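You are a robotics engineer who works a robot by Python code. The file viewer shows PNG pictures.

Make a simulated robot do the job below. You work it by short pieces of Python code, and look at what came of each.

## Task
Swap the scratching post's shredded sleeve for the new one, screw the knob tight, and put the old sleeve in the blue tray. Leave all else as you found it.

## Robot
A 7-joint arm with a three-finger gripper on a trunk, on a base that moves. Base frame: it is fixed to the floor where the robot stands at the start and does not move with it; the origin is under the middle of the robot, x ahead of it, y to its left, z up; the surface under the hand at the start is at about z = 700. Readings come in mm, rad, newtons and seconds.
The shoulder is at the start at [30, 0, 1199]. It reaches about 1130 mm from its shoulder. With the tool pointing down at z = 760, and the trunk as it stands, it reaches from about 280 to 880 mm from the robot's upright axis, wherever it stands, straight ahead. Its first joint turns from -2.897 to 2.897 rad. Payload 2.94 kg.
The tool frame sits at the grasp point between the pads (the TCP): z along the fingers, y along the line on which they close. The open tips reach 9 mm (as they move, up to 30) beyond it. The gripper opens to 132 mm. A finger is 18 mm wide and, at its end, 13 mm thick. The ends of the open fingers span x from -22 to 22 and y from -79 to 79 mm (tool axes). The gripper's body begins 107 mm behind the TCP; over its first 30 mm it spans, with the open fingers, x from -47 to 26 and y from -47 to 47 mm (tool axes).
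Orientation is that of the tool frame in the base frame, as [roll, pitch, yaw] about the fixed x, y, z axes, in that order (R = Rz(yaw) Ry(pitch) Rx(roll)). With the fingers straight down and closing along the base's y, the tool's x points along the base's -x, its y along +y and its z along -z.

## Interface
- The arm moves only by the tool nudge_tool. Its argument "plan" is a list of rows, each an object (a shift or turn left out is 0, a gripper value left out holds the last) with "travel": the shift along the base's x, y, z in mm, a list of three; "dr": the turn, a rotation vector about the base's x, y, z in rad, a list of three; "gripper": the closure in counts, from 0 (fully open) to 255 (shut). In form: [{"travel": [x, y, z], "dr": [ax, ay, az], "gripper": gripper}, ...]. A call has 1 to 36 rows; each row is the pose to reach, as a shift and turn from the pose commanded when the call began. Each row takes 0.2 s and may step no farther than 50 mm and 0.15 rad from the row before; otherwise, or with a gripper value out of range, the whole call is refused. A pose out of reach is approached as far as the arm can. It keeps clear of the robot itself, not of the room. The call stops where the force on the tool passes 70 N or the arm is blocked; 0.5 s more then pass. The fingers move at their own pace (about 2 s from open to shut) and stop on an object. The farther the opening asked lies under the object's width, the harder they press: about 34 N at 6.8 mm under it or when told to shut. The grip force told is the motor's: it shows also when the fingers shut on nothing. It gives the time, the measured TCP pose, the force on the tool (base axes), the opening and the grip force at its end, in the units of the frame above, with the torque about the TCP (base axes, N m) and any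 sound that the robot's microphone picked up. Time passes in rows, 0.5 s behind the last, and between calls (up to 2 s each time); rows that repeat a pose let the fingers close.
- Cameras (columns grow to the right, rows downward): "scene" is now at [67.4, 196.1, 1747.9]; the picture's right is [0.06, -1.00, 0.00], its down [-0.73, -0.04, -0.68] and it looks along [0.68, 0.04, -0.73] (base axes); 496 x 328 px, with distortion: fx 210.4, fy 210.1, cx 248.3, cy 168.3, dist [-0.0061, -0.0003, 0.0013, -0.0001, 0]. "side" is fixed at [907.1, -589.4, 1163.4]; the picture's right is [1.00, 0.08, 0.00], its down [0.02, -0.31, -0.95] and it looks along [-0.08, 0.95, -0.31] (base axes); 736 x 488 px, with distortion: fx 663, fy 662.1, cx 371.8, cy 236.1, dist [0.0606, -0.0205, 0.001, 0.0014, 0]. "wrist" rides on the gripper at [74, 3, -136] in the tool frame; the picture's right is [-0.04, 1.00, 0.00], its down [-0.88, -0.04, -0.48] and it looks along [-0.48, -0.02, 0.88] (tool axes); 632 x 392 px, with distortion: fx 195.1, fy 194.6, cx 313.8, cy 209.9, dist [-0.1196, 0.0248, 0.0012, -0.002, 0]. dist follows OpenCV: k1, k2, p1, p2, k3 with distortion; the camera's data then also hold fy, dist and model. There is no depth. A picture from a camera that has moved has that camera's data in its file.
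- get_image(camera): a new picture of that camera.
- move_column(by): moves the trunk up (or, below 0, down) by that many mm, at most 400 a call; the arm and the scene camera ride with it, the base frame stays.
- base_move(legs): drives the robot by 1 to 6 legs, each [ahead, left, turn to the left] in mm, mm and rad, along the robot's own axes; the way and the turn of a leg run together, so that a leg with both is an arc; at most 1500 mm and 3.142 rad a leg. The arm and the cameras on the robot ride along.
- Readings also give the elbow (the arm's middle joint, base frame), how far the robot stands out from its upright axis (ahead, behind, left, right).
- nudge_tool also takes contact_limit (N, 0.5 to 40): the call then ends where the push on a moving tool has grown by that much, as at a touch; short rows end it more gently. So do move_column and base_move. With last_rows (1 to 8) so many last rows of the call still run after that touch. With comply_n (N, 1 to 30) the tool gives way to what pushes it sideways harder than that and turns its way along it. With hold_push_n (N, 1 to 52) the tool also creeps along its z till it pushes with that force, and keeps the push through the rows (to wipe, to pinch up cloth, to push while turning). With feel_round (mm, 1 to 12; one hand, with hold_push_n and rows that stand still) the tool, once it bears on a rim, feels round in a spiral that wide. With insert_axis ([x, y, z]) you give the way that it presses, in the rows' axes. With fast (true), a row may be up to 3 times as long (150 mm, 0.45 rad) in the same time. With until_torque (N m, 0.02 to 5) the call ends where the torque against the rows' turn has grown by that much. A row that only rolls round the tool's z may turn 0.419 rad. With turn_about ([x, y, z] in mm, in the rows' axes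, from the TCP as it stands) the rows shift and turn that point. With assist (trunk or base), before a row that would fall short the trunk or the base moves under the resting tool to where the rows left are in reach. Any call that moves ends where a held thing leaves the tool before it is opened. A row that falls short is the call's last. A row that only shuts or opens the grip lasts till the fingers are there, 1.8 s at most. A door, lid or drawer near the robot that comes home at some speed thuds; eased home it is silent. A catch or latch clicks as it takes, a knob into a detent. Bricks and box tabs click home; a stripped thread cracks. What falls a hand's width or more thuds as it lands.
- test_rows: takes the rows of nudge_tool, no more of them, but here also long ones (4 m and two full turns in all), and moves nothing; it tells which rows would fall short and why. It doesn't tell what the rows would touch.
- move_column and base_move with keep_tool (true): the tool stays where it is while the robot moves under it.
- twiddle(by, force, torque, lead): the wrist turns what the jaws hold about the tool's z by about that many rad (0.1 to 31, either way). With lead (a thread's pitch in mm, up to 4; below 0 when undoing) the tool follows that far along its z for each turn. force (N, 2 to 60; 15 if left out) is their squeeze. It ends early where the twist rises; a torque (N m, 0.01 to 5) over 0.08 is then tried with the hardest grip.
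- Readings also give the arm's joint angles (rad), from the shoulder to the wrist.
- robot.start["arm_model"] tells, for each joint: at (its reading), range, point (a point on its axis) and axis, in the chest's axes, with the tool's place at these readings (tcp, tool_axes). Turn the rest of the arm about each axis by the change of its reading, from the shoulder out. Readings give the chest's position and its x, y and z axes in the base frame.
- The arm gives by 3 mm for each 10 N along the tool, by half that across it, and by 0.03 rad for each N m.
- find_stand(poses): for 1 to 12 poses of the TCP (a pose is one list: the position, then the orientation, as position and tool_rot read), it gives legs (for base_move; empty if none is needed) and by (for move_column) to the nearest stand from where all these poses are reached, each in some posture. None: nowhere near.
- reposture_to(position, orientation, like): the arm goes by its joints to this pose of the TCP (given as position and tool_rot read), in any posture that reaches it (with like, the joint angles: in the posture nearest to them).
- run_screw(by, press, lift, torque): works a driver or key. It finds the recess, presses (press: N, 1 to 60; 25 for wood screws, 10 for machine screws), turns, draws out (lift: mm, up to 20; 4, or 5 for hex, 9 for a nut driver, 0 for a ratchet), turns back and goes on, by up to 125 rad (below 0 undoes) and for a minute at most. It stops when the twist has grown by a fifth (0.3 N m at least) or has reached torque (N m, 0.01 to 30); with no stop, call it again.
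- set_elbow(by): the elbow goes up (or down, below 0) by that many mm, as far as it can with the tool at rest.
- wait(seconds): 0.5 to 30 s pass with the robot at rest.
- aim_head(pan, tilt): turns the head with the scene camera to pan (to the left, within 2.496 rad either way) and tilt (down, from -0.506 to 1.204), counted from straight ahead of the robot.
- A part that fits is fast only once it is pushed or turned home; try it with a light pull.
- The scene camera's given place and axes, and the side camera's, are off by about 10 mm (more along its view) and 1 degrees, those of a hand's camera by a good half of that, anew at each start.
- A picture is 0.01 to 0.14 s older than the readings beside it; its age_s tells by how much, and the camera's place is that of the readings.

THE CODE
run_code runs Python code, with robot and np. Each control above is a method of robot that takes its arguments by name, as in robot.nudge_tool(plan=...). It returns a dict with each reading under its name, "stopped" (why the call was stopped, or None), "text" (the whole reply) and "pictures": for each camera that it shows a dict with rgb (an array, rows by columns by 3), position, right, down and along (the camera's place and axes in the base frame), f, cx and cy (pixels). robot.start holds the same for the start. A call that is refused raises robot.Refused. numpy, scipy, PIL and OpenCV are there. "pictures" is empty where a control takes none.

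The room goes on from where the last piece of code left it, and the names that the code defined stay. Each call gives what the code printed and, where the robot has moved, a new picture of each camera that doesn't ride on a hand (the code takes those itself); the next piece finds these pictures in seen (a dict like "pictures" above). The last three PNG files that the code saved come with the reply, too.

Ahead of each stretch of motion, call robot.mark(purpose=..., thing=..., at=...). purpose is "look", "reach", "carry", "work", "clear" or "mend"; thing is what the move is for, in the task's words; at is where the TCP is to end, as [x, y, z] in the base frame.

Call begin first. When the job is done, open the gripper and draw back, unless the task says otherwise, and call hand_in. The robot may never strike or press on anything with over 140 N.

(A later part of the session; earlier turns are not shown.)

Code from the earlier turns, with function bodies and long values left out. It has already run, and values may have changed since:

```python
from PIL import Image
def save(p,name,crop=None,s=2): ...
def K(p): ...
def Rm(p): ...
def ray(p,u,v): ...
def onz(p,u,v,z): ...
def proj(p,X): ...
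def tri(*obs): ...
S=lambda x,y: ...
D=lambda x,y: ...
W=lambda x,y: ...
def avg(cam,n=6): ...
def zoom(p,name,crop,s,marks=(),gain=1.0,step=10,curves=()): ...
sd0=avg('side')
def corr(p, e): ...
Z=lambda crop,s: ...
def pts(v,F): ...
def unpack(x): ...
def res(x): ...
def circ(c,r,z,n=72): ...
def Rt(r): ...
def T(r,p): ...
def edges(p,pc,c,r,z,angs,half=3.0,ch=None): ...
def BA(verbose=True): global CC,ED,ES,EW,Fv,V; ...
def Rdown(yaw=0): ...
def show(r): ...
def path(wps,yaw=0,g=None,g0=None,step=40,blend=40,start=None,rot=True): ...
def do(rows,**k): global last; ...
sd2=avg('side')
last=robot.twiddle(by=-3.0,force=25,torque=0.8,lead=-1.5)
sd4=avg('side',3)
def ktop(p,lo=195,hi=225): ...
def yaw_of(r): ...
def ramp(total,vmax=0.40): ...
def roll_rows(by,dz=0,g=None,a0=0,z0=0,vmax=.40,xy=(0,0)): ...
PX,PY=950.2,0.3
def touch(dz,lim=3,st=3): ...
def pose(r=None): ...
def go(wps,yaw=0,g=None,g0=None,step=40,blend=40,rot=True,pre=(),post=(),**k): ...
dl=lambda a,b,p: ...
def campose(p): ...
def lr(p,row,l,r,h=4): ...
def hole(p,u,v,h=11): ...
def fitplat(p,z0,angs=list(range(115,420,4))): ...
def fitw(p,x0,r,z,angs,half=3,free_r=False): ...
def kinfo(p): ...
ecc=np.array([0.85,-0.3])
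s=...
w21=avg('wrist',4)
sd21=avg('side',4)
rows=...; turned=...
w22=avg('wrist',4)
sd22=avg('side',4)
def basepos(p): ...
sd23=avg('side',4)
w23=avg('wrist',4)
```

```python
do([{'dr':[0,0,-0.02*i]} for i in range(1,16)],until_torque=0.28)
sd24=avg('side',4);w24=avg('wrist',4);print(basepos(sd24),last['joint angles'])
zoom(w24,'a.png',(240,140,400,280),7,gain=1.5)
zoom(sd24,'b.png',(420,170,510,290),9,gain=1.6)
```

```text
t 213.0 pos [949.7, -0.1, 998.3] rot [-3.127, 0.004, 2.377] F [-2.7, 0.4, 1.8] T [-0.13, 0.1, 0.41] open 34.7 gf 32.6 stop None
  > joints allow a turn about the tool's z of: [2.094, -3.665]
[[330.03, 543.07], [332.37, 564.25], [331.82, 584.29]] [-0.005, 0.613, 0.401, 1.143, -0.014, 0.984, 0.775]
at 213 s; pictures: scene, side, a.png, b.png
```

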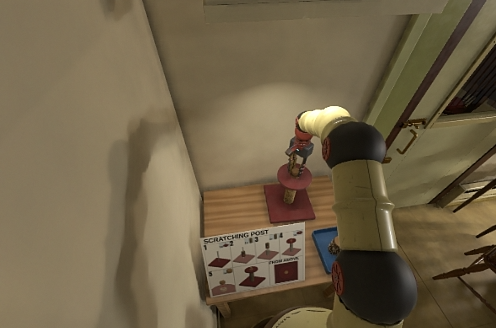

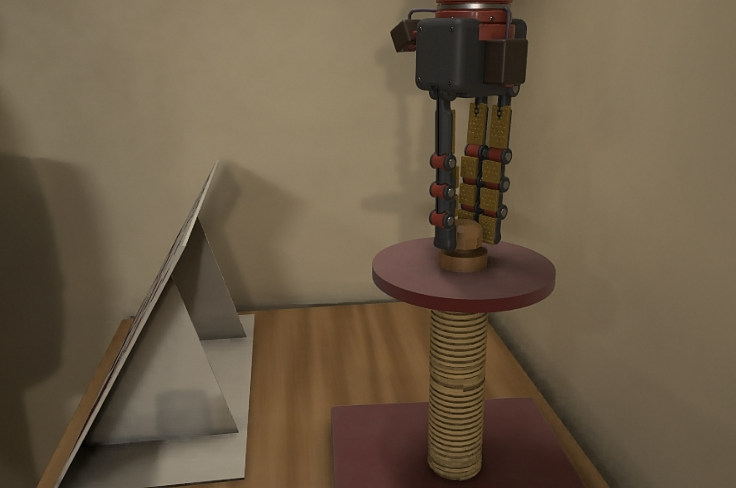

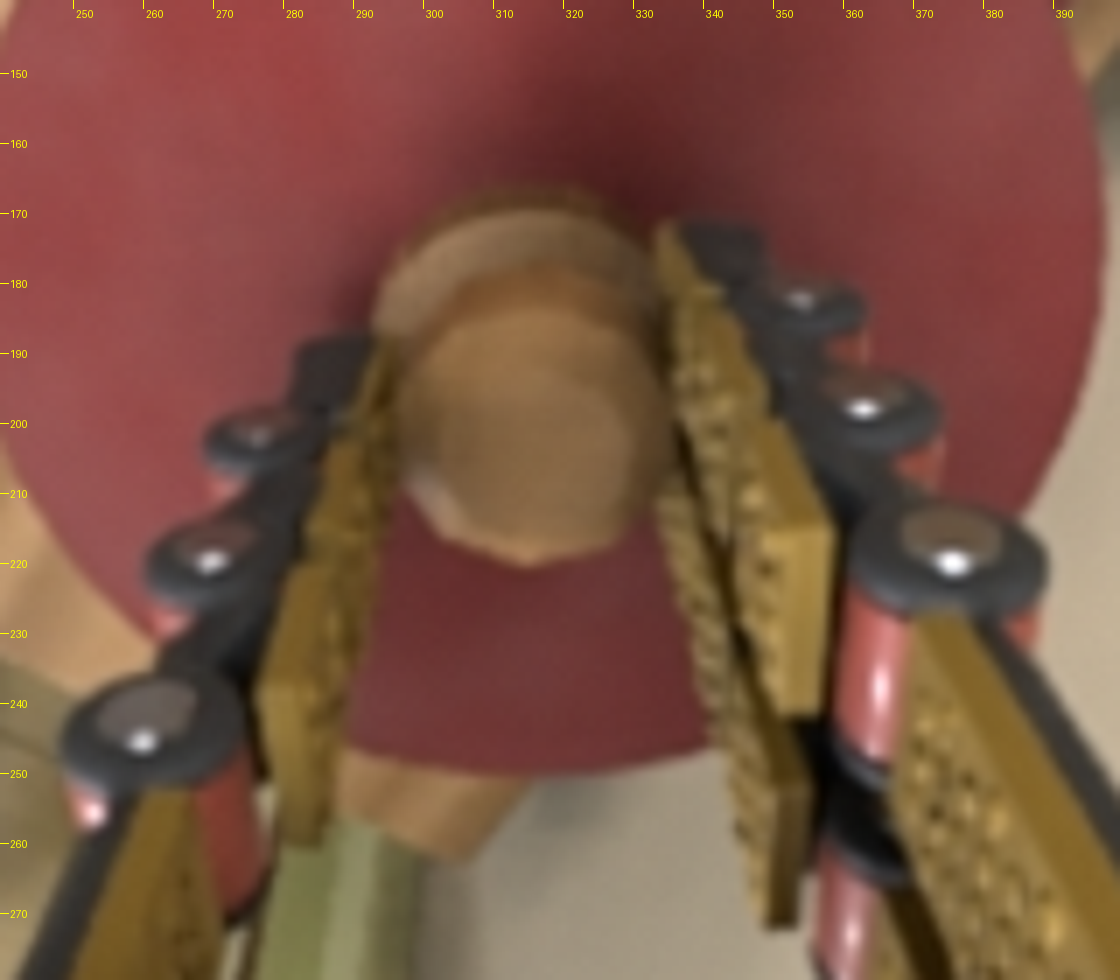

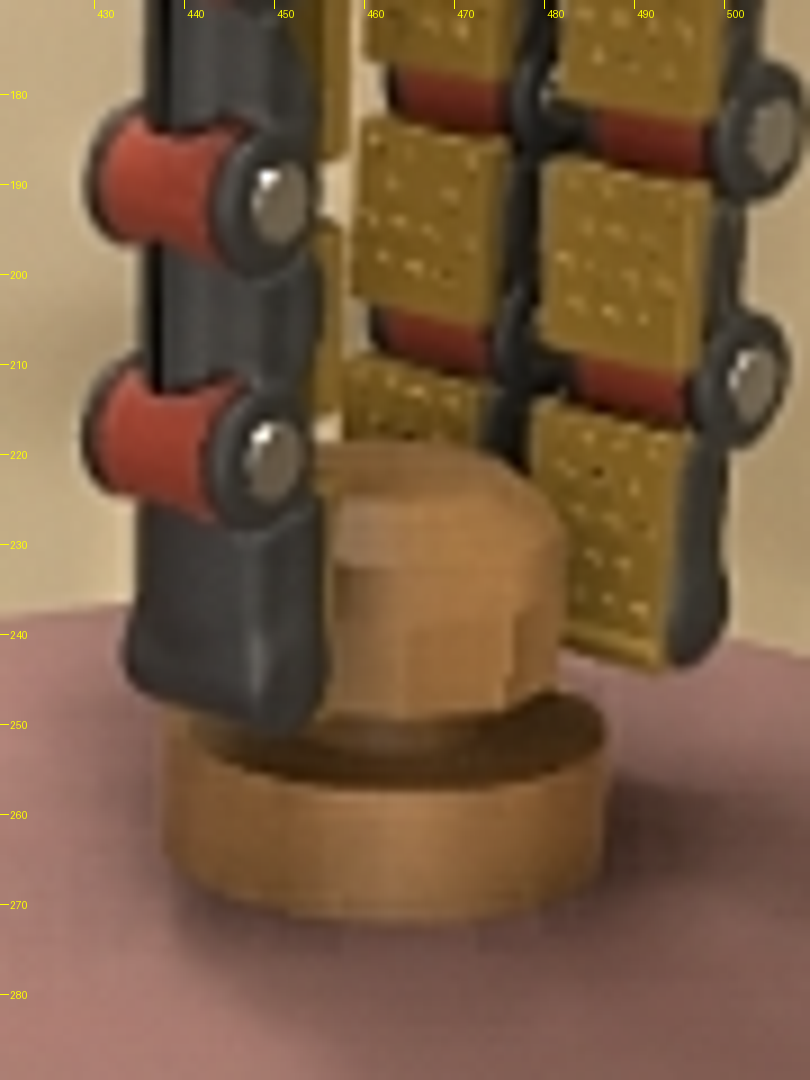

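```python
do([{'dr':[0,0,-0.04*i],'gripper':255} for i in range(0,12)],until_torque=0.4)
sd25=avg('side',8);w25=avg('wrist',4);print(basepos(sd25),last['joint angles'])
def vedge(p,row,c0,c1,h=2):
    a=np.asarray(p['rgb'],float)[row-h:row+h+2,c0:c1].mean(1);g=np.linalg.norm(np.diff(a,axis=0),axis=1);ww=np.clip(g-.3*g.max(),0,None)
    return round(float(row-h+.5+np.arange(len(g))@ww/ww.sum()),2)
for n,p in (('start',sd0),('start, hand over',sd2),('3 rad undone',sd4),('before',sd24),('now',sd25)):
    print(n,vedge(p,232,458,472),vedge(p,249,458,472),vedge(p,257,458,472))
zoom(w25,'a.png',(240,140,400,280),7,gain=1.5)
zoom(sd25,'b.png',(420,170,510,290),9,gain=1.6)
```

```text
t 216.1 pos [950.6, 1.8, 997.9] rot [-3.136, 0.001, 1.933] F [-1.8, 3.1, 0.5] T [0.04, -0.04, 0.22] open 34.7 gf 32.4 stop None
  > joints allow a turn about the tool's z of: [1.745, -4.189]
[[330.0, 542.84], [332.37, 563.96], [332.53, 585.01]] [-0.002, 0.609, 0.403, 1.147, 0.0, 0.983, 1.208]
start 232.5 249.07 256.42
start, hand over 232.5 249.06 257.37
3 rad undone 231.5 248.58 257.33
before 232.5 249.05 257.5
now 232.5 249.08 257.45
at 216 s; pictures: scene, side, a.png, b.png
```

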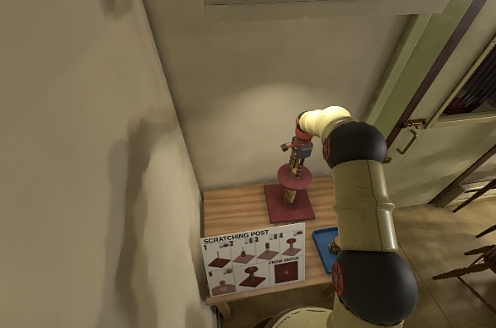

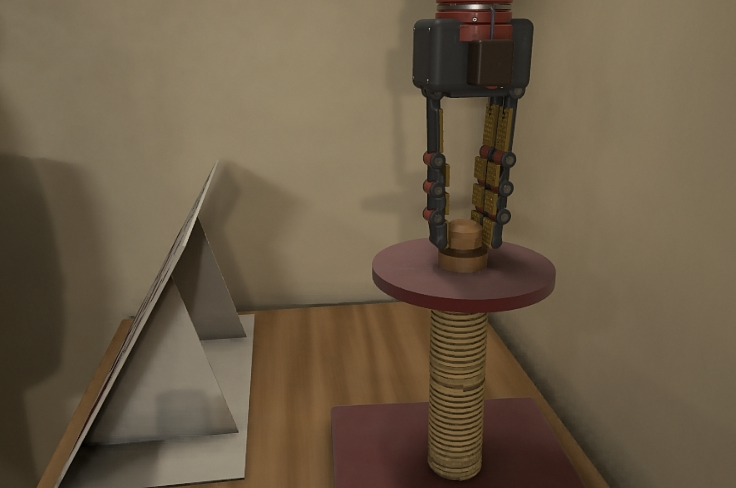

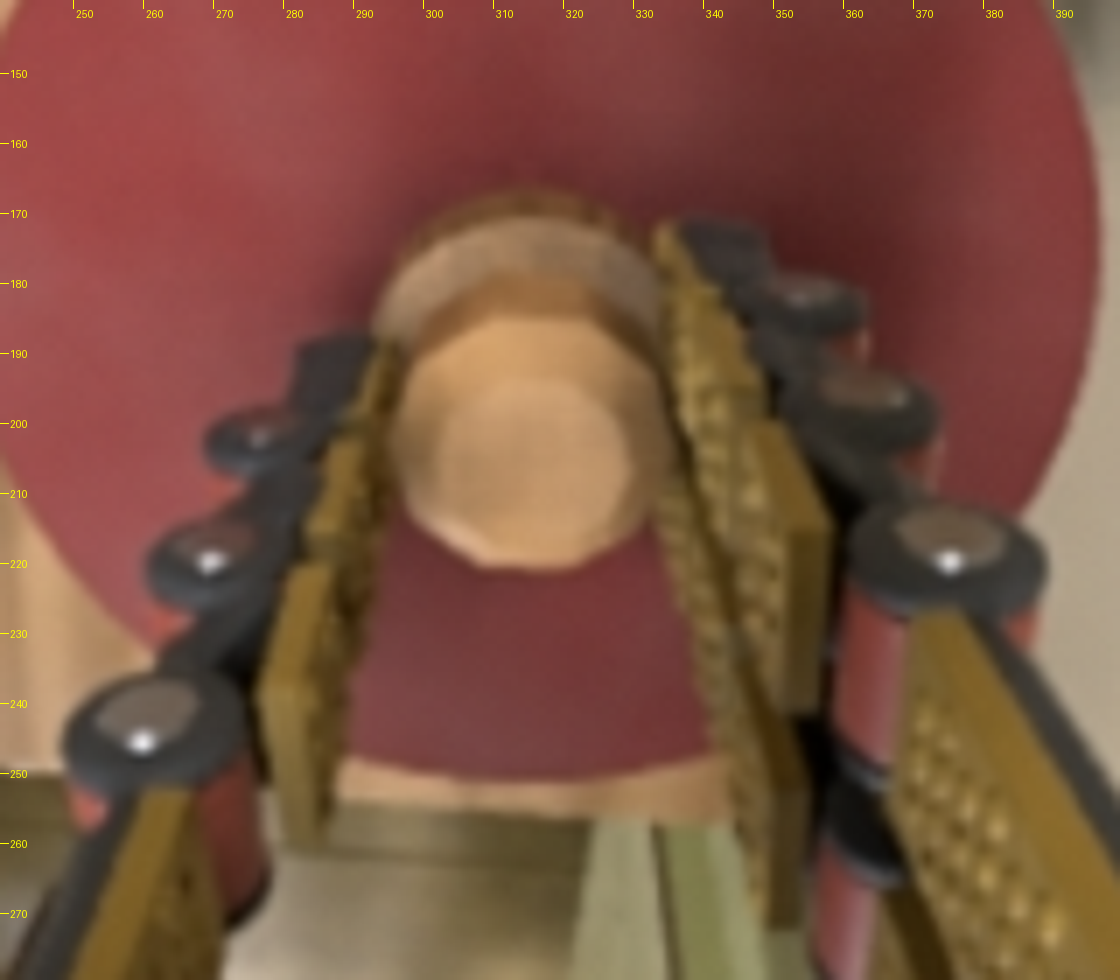

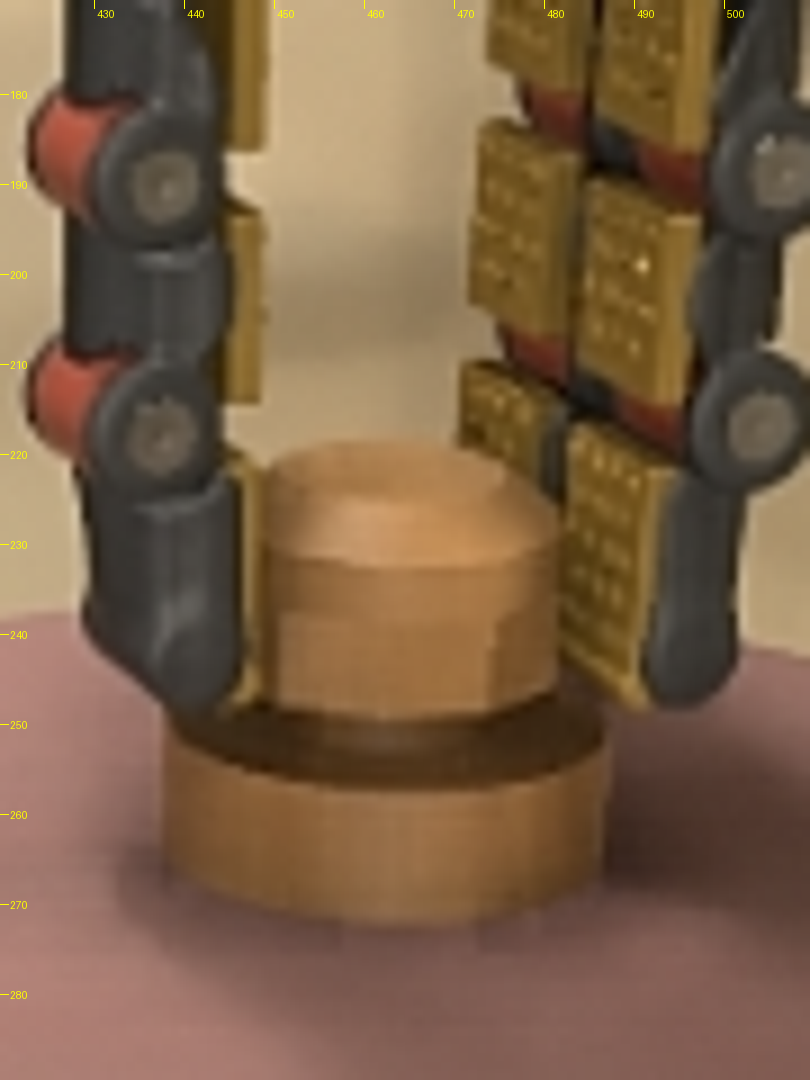

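```python
ims=[]
for p in (sd0,sd2,sd25):
    ims.append(np.array(Image.fromarray(np.clip(p['rgb']*1.5,0,255).astype(np.uint8)).crop((440,212,486,262)).resize((460,500),Image.NEAREST)))
Image.fromarray(np.hstack(ims)).save('a.png')
for n,p in (('start',sd0),('start2',sd2),('now',sd25)):
    print(n,'rim',[vedge(p,231,c,c+2) for c in range(451,478,2)])
    print(n,'low',[vedge(p,248,c,c+2) for c in range(451,478,2)])
for n,p in (('start',sd0),('undone',sd4),('now',sd25)):
    a=p['rgb'][214:224,453:469];q=(a[...,0]-a[...,2])/a.sum(2);q=(q-q[:2].mean(0))/(q[-2:].mean(0)-q[:2].mean(0));print(n,(223.5-q.sum(0)).round(2),(223.5-q.sum(0)).mean())
```

```text
start rim [230.82, 231.5, 231.5, 231.85, 232.5, 232.5, 232.5, 232.5, 232.5, 232.5, 232.5, 232.21, 231.5, 230.7]
start low [247.94, 248.16, 248.5, 248.77, 249.08, 249.39, 249.17, 249.11, 249.12, 248.99, 248.84, 248.71, 248.03, 247.5]
start2 rim [230.8, 231.5, 231.5, 231.74, 232.5, 232.5, 232.5, 232.5, 232.5, 232.5, 232.5, 232.13, 231.5, 231.11]
start2 low [247.94, 248.15, 248.5, 248.76, 249.13, 249.35, 249.14, 249.11, 249.1, 248.99, 248.82, 248.71, 248.05, 247.5]
now rim [231.25, 231.5, 231.5, 231.65, 232.5, 232.5, 232.5, 232.5, 232.5, 232.5, 232.5, 232.02, 231.45, 230.85]
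now low [248.14, 248.27, 248.5, 248.75, 249.03, 249.5, 249.5, 249.32, 249.04, 248.84, 248.78, 248.71, 248.18, 247.5]
start [218.84 218.48 218.23 218.   217.56 217.5  217.49 217.42 217.38 217.36
 217.52 217.63 217.87 217.84 217.96 218.31] 217.837008536329
undone [219.91 218.83 218.58 218.33 218.09 217.59 217.89 217.94 217.95 218.1
 218.2  218.14 218.16 218.1  218.55 218.9 ] 218.3283244719472
now [219.66 219.47 219.39 219.16 218.84 218.75 218.9  218.84 218.87 218.81
 218.72 218.62 218.67 218.62 218.8  218.87] 218.935852292001
at 216 s; pictures: a.png
```

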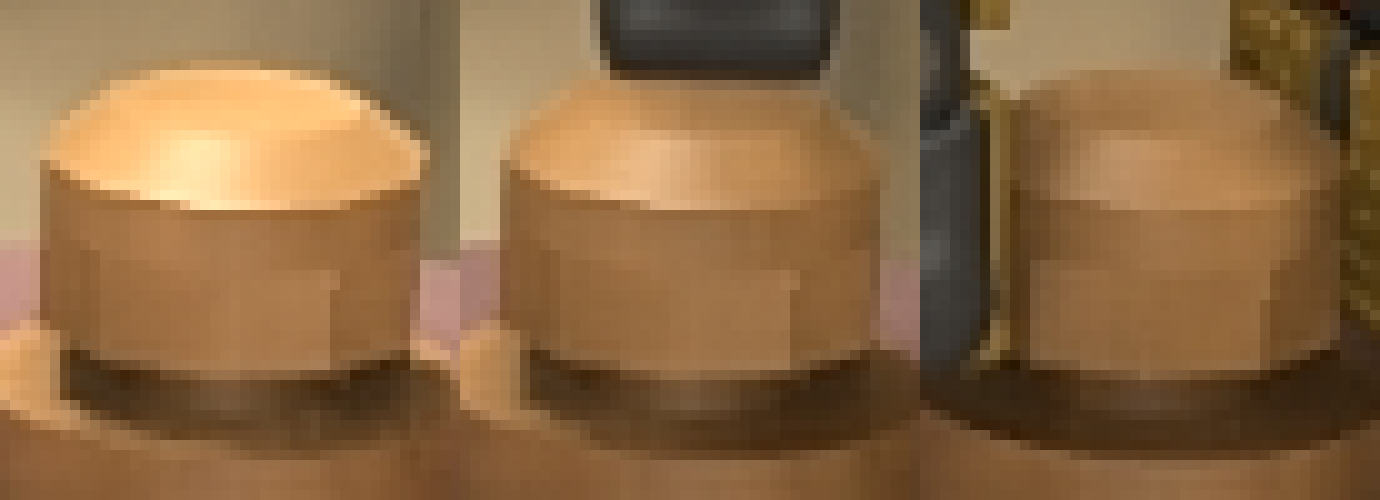

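```python
robot.mark(purpose='clear',thing='knob',at=[800,-110,1110])
do([{'gripper':160}])
st=pose();x,y,z=st['position']
rows=path([[x,y,1100],[800,-110,1110]],step=40,blend=50,start=st,rot=False)
for a in rows: a['gripper']=0
do(rows)
sdE=avg('side',6);scE=avg('scene',6);wE=avg('wrist',4)
print(basepos(sdE),fitplat(sdE,947),[vedge(p,r_,458,472) for r_ in(232,249) for p in(sd0,sdE)])
zoom(scE,'a.png',(195,155,390,310),6,gain=1.3)
zoom(wE,'b.png',(0,0,632,392),2,gain=1.3,step=50)
Image.fromarray(np.clip(abs(sdE['rgb']-sd0['rgb'])*4,0,255).astype(np.uint8)).resize((1104,732)).save('c.png')
```

```text
t 216.9 pos [951.0, 0.7, 997.4] rot [-3.135, 0.0, 1.924] F [-1.0, -0.3, -0.1] T [0.01, 0.0, 0.02] open 49.6 gf 0.0 stop None
  > mean force: [-1.1, 0.86, 0.13]
  > joints allow a turn about the tool's z of: [1.745, -4.189]
  pose [950.8  -0.7 996.2] [951.0, 0.7, 997.4] z axis [-0.006 -0.002 -1.   ] [-0.006 -0.002 -1.   ]
t 219.6 pos [799.0, -110.7, 1111.2] rot [-3.132, 0.004, 1.925] F [-1.1, -0.7, 0.3] T [0.01, 0.0, 0.02] open 131.8 gf 0.1 stop None
  > joints allow a turn about the tool's z of: [1.92, -4.014]
[[329.99, 542.93], [332.22, 565.21], [333.08, 584.86]] [949.242  -0.43  947.122] [232.5, 232.5, 249.07, 249.1]
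at 220 s; pictures: scene, side, a.png, b.png, c.png
```

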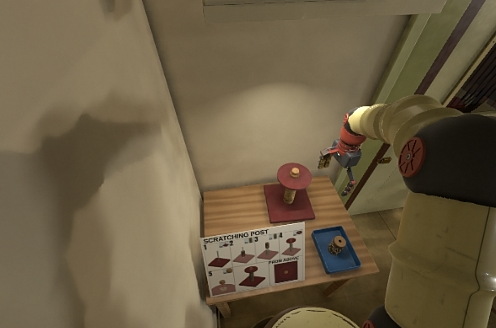

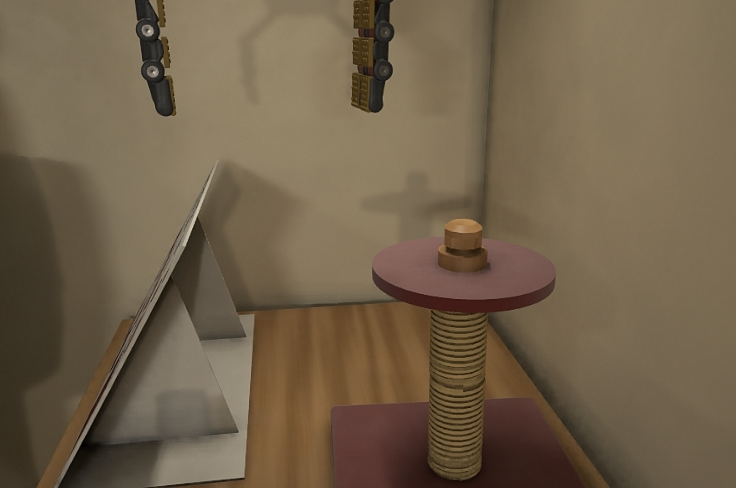

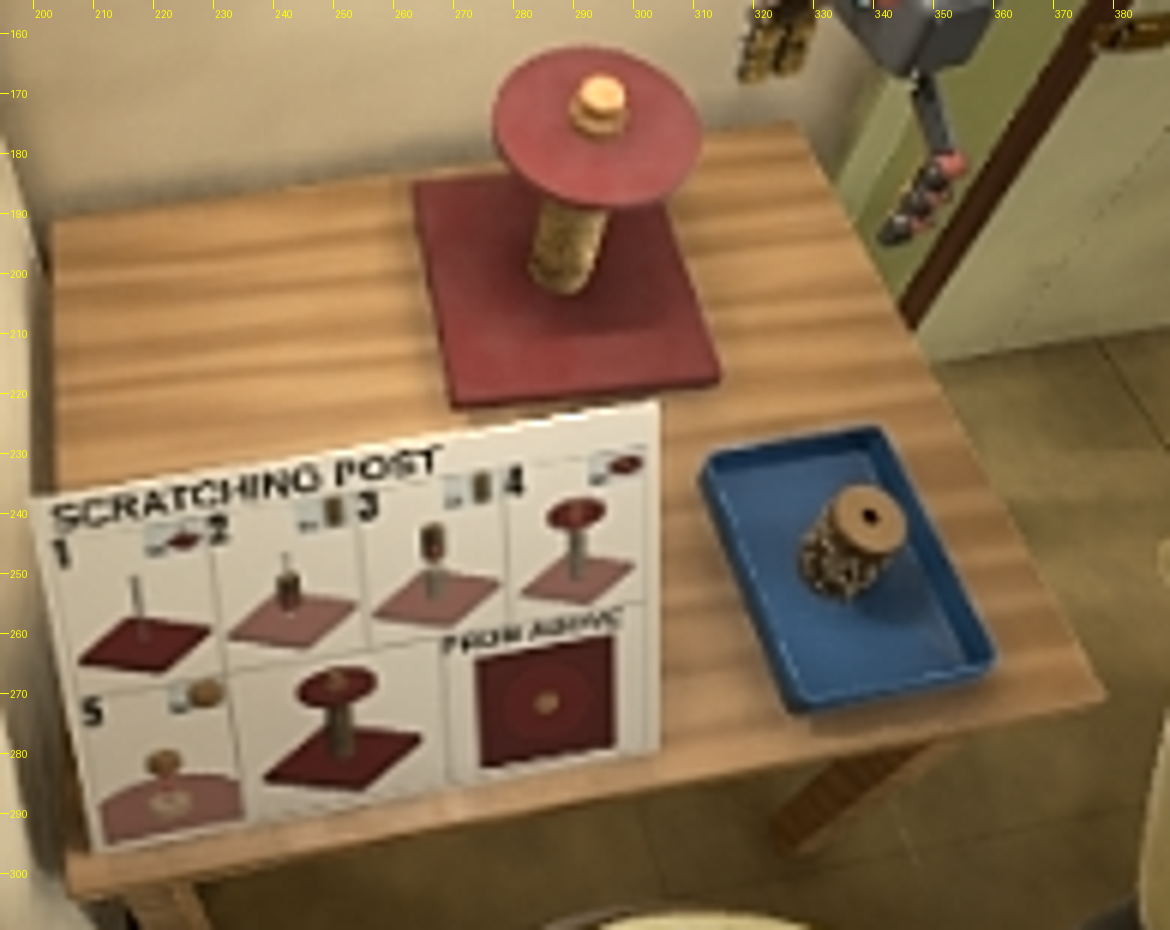

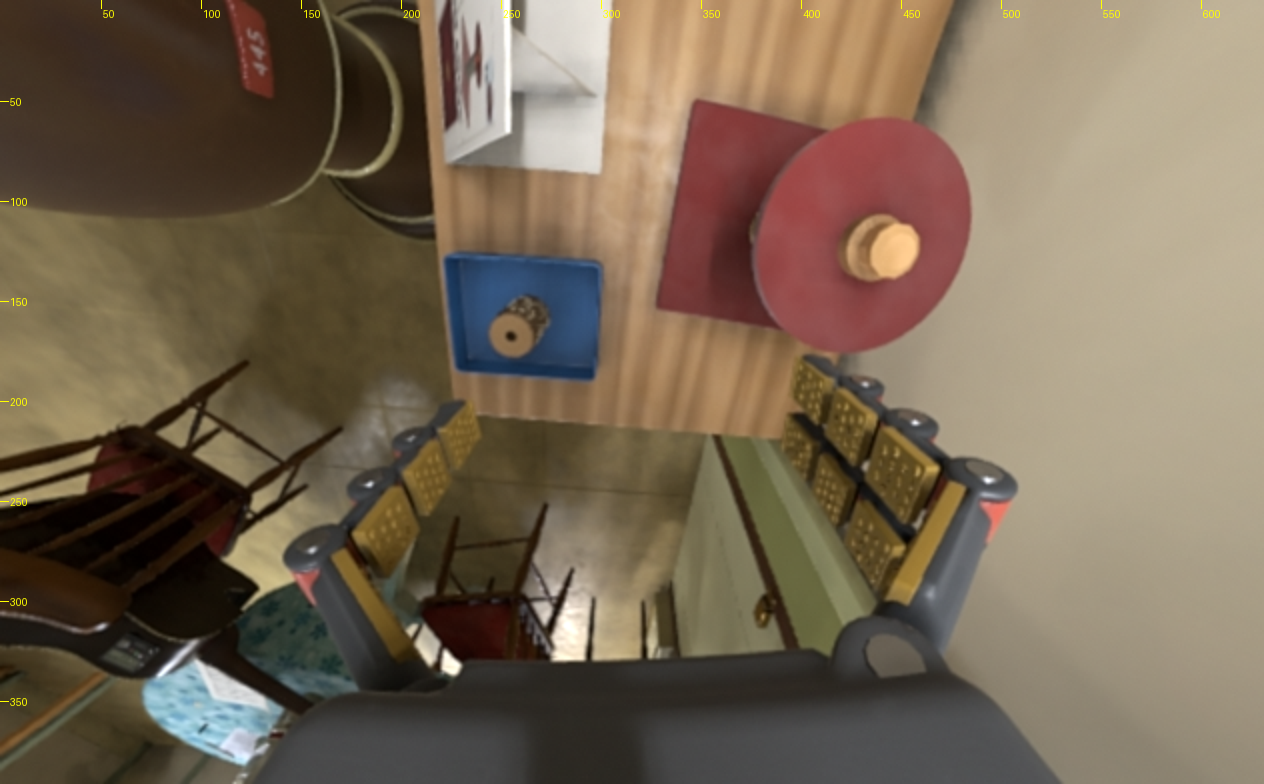

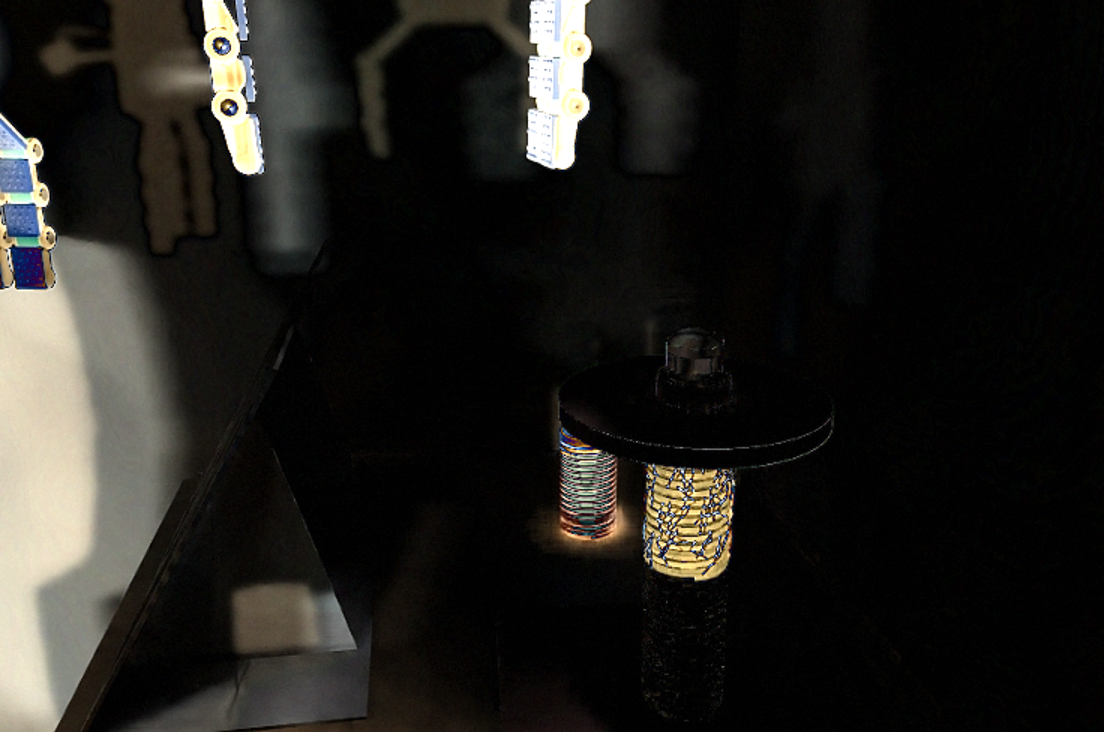

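Request:
hand_in()

```text
Handed in.
```

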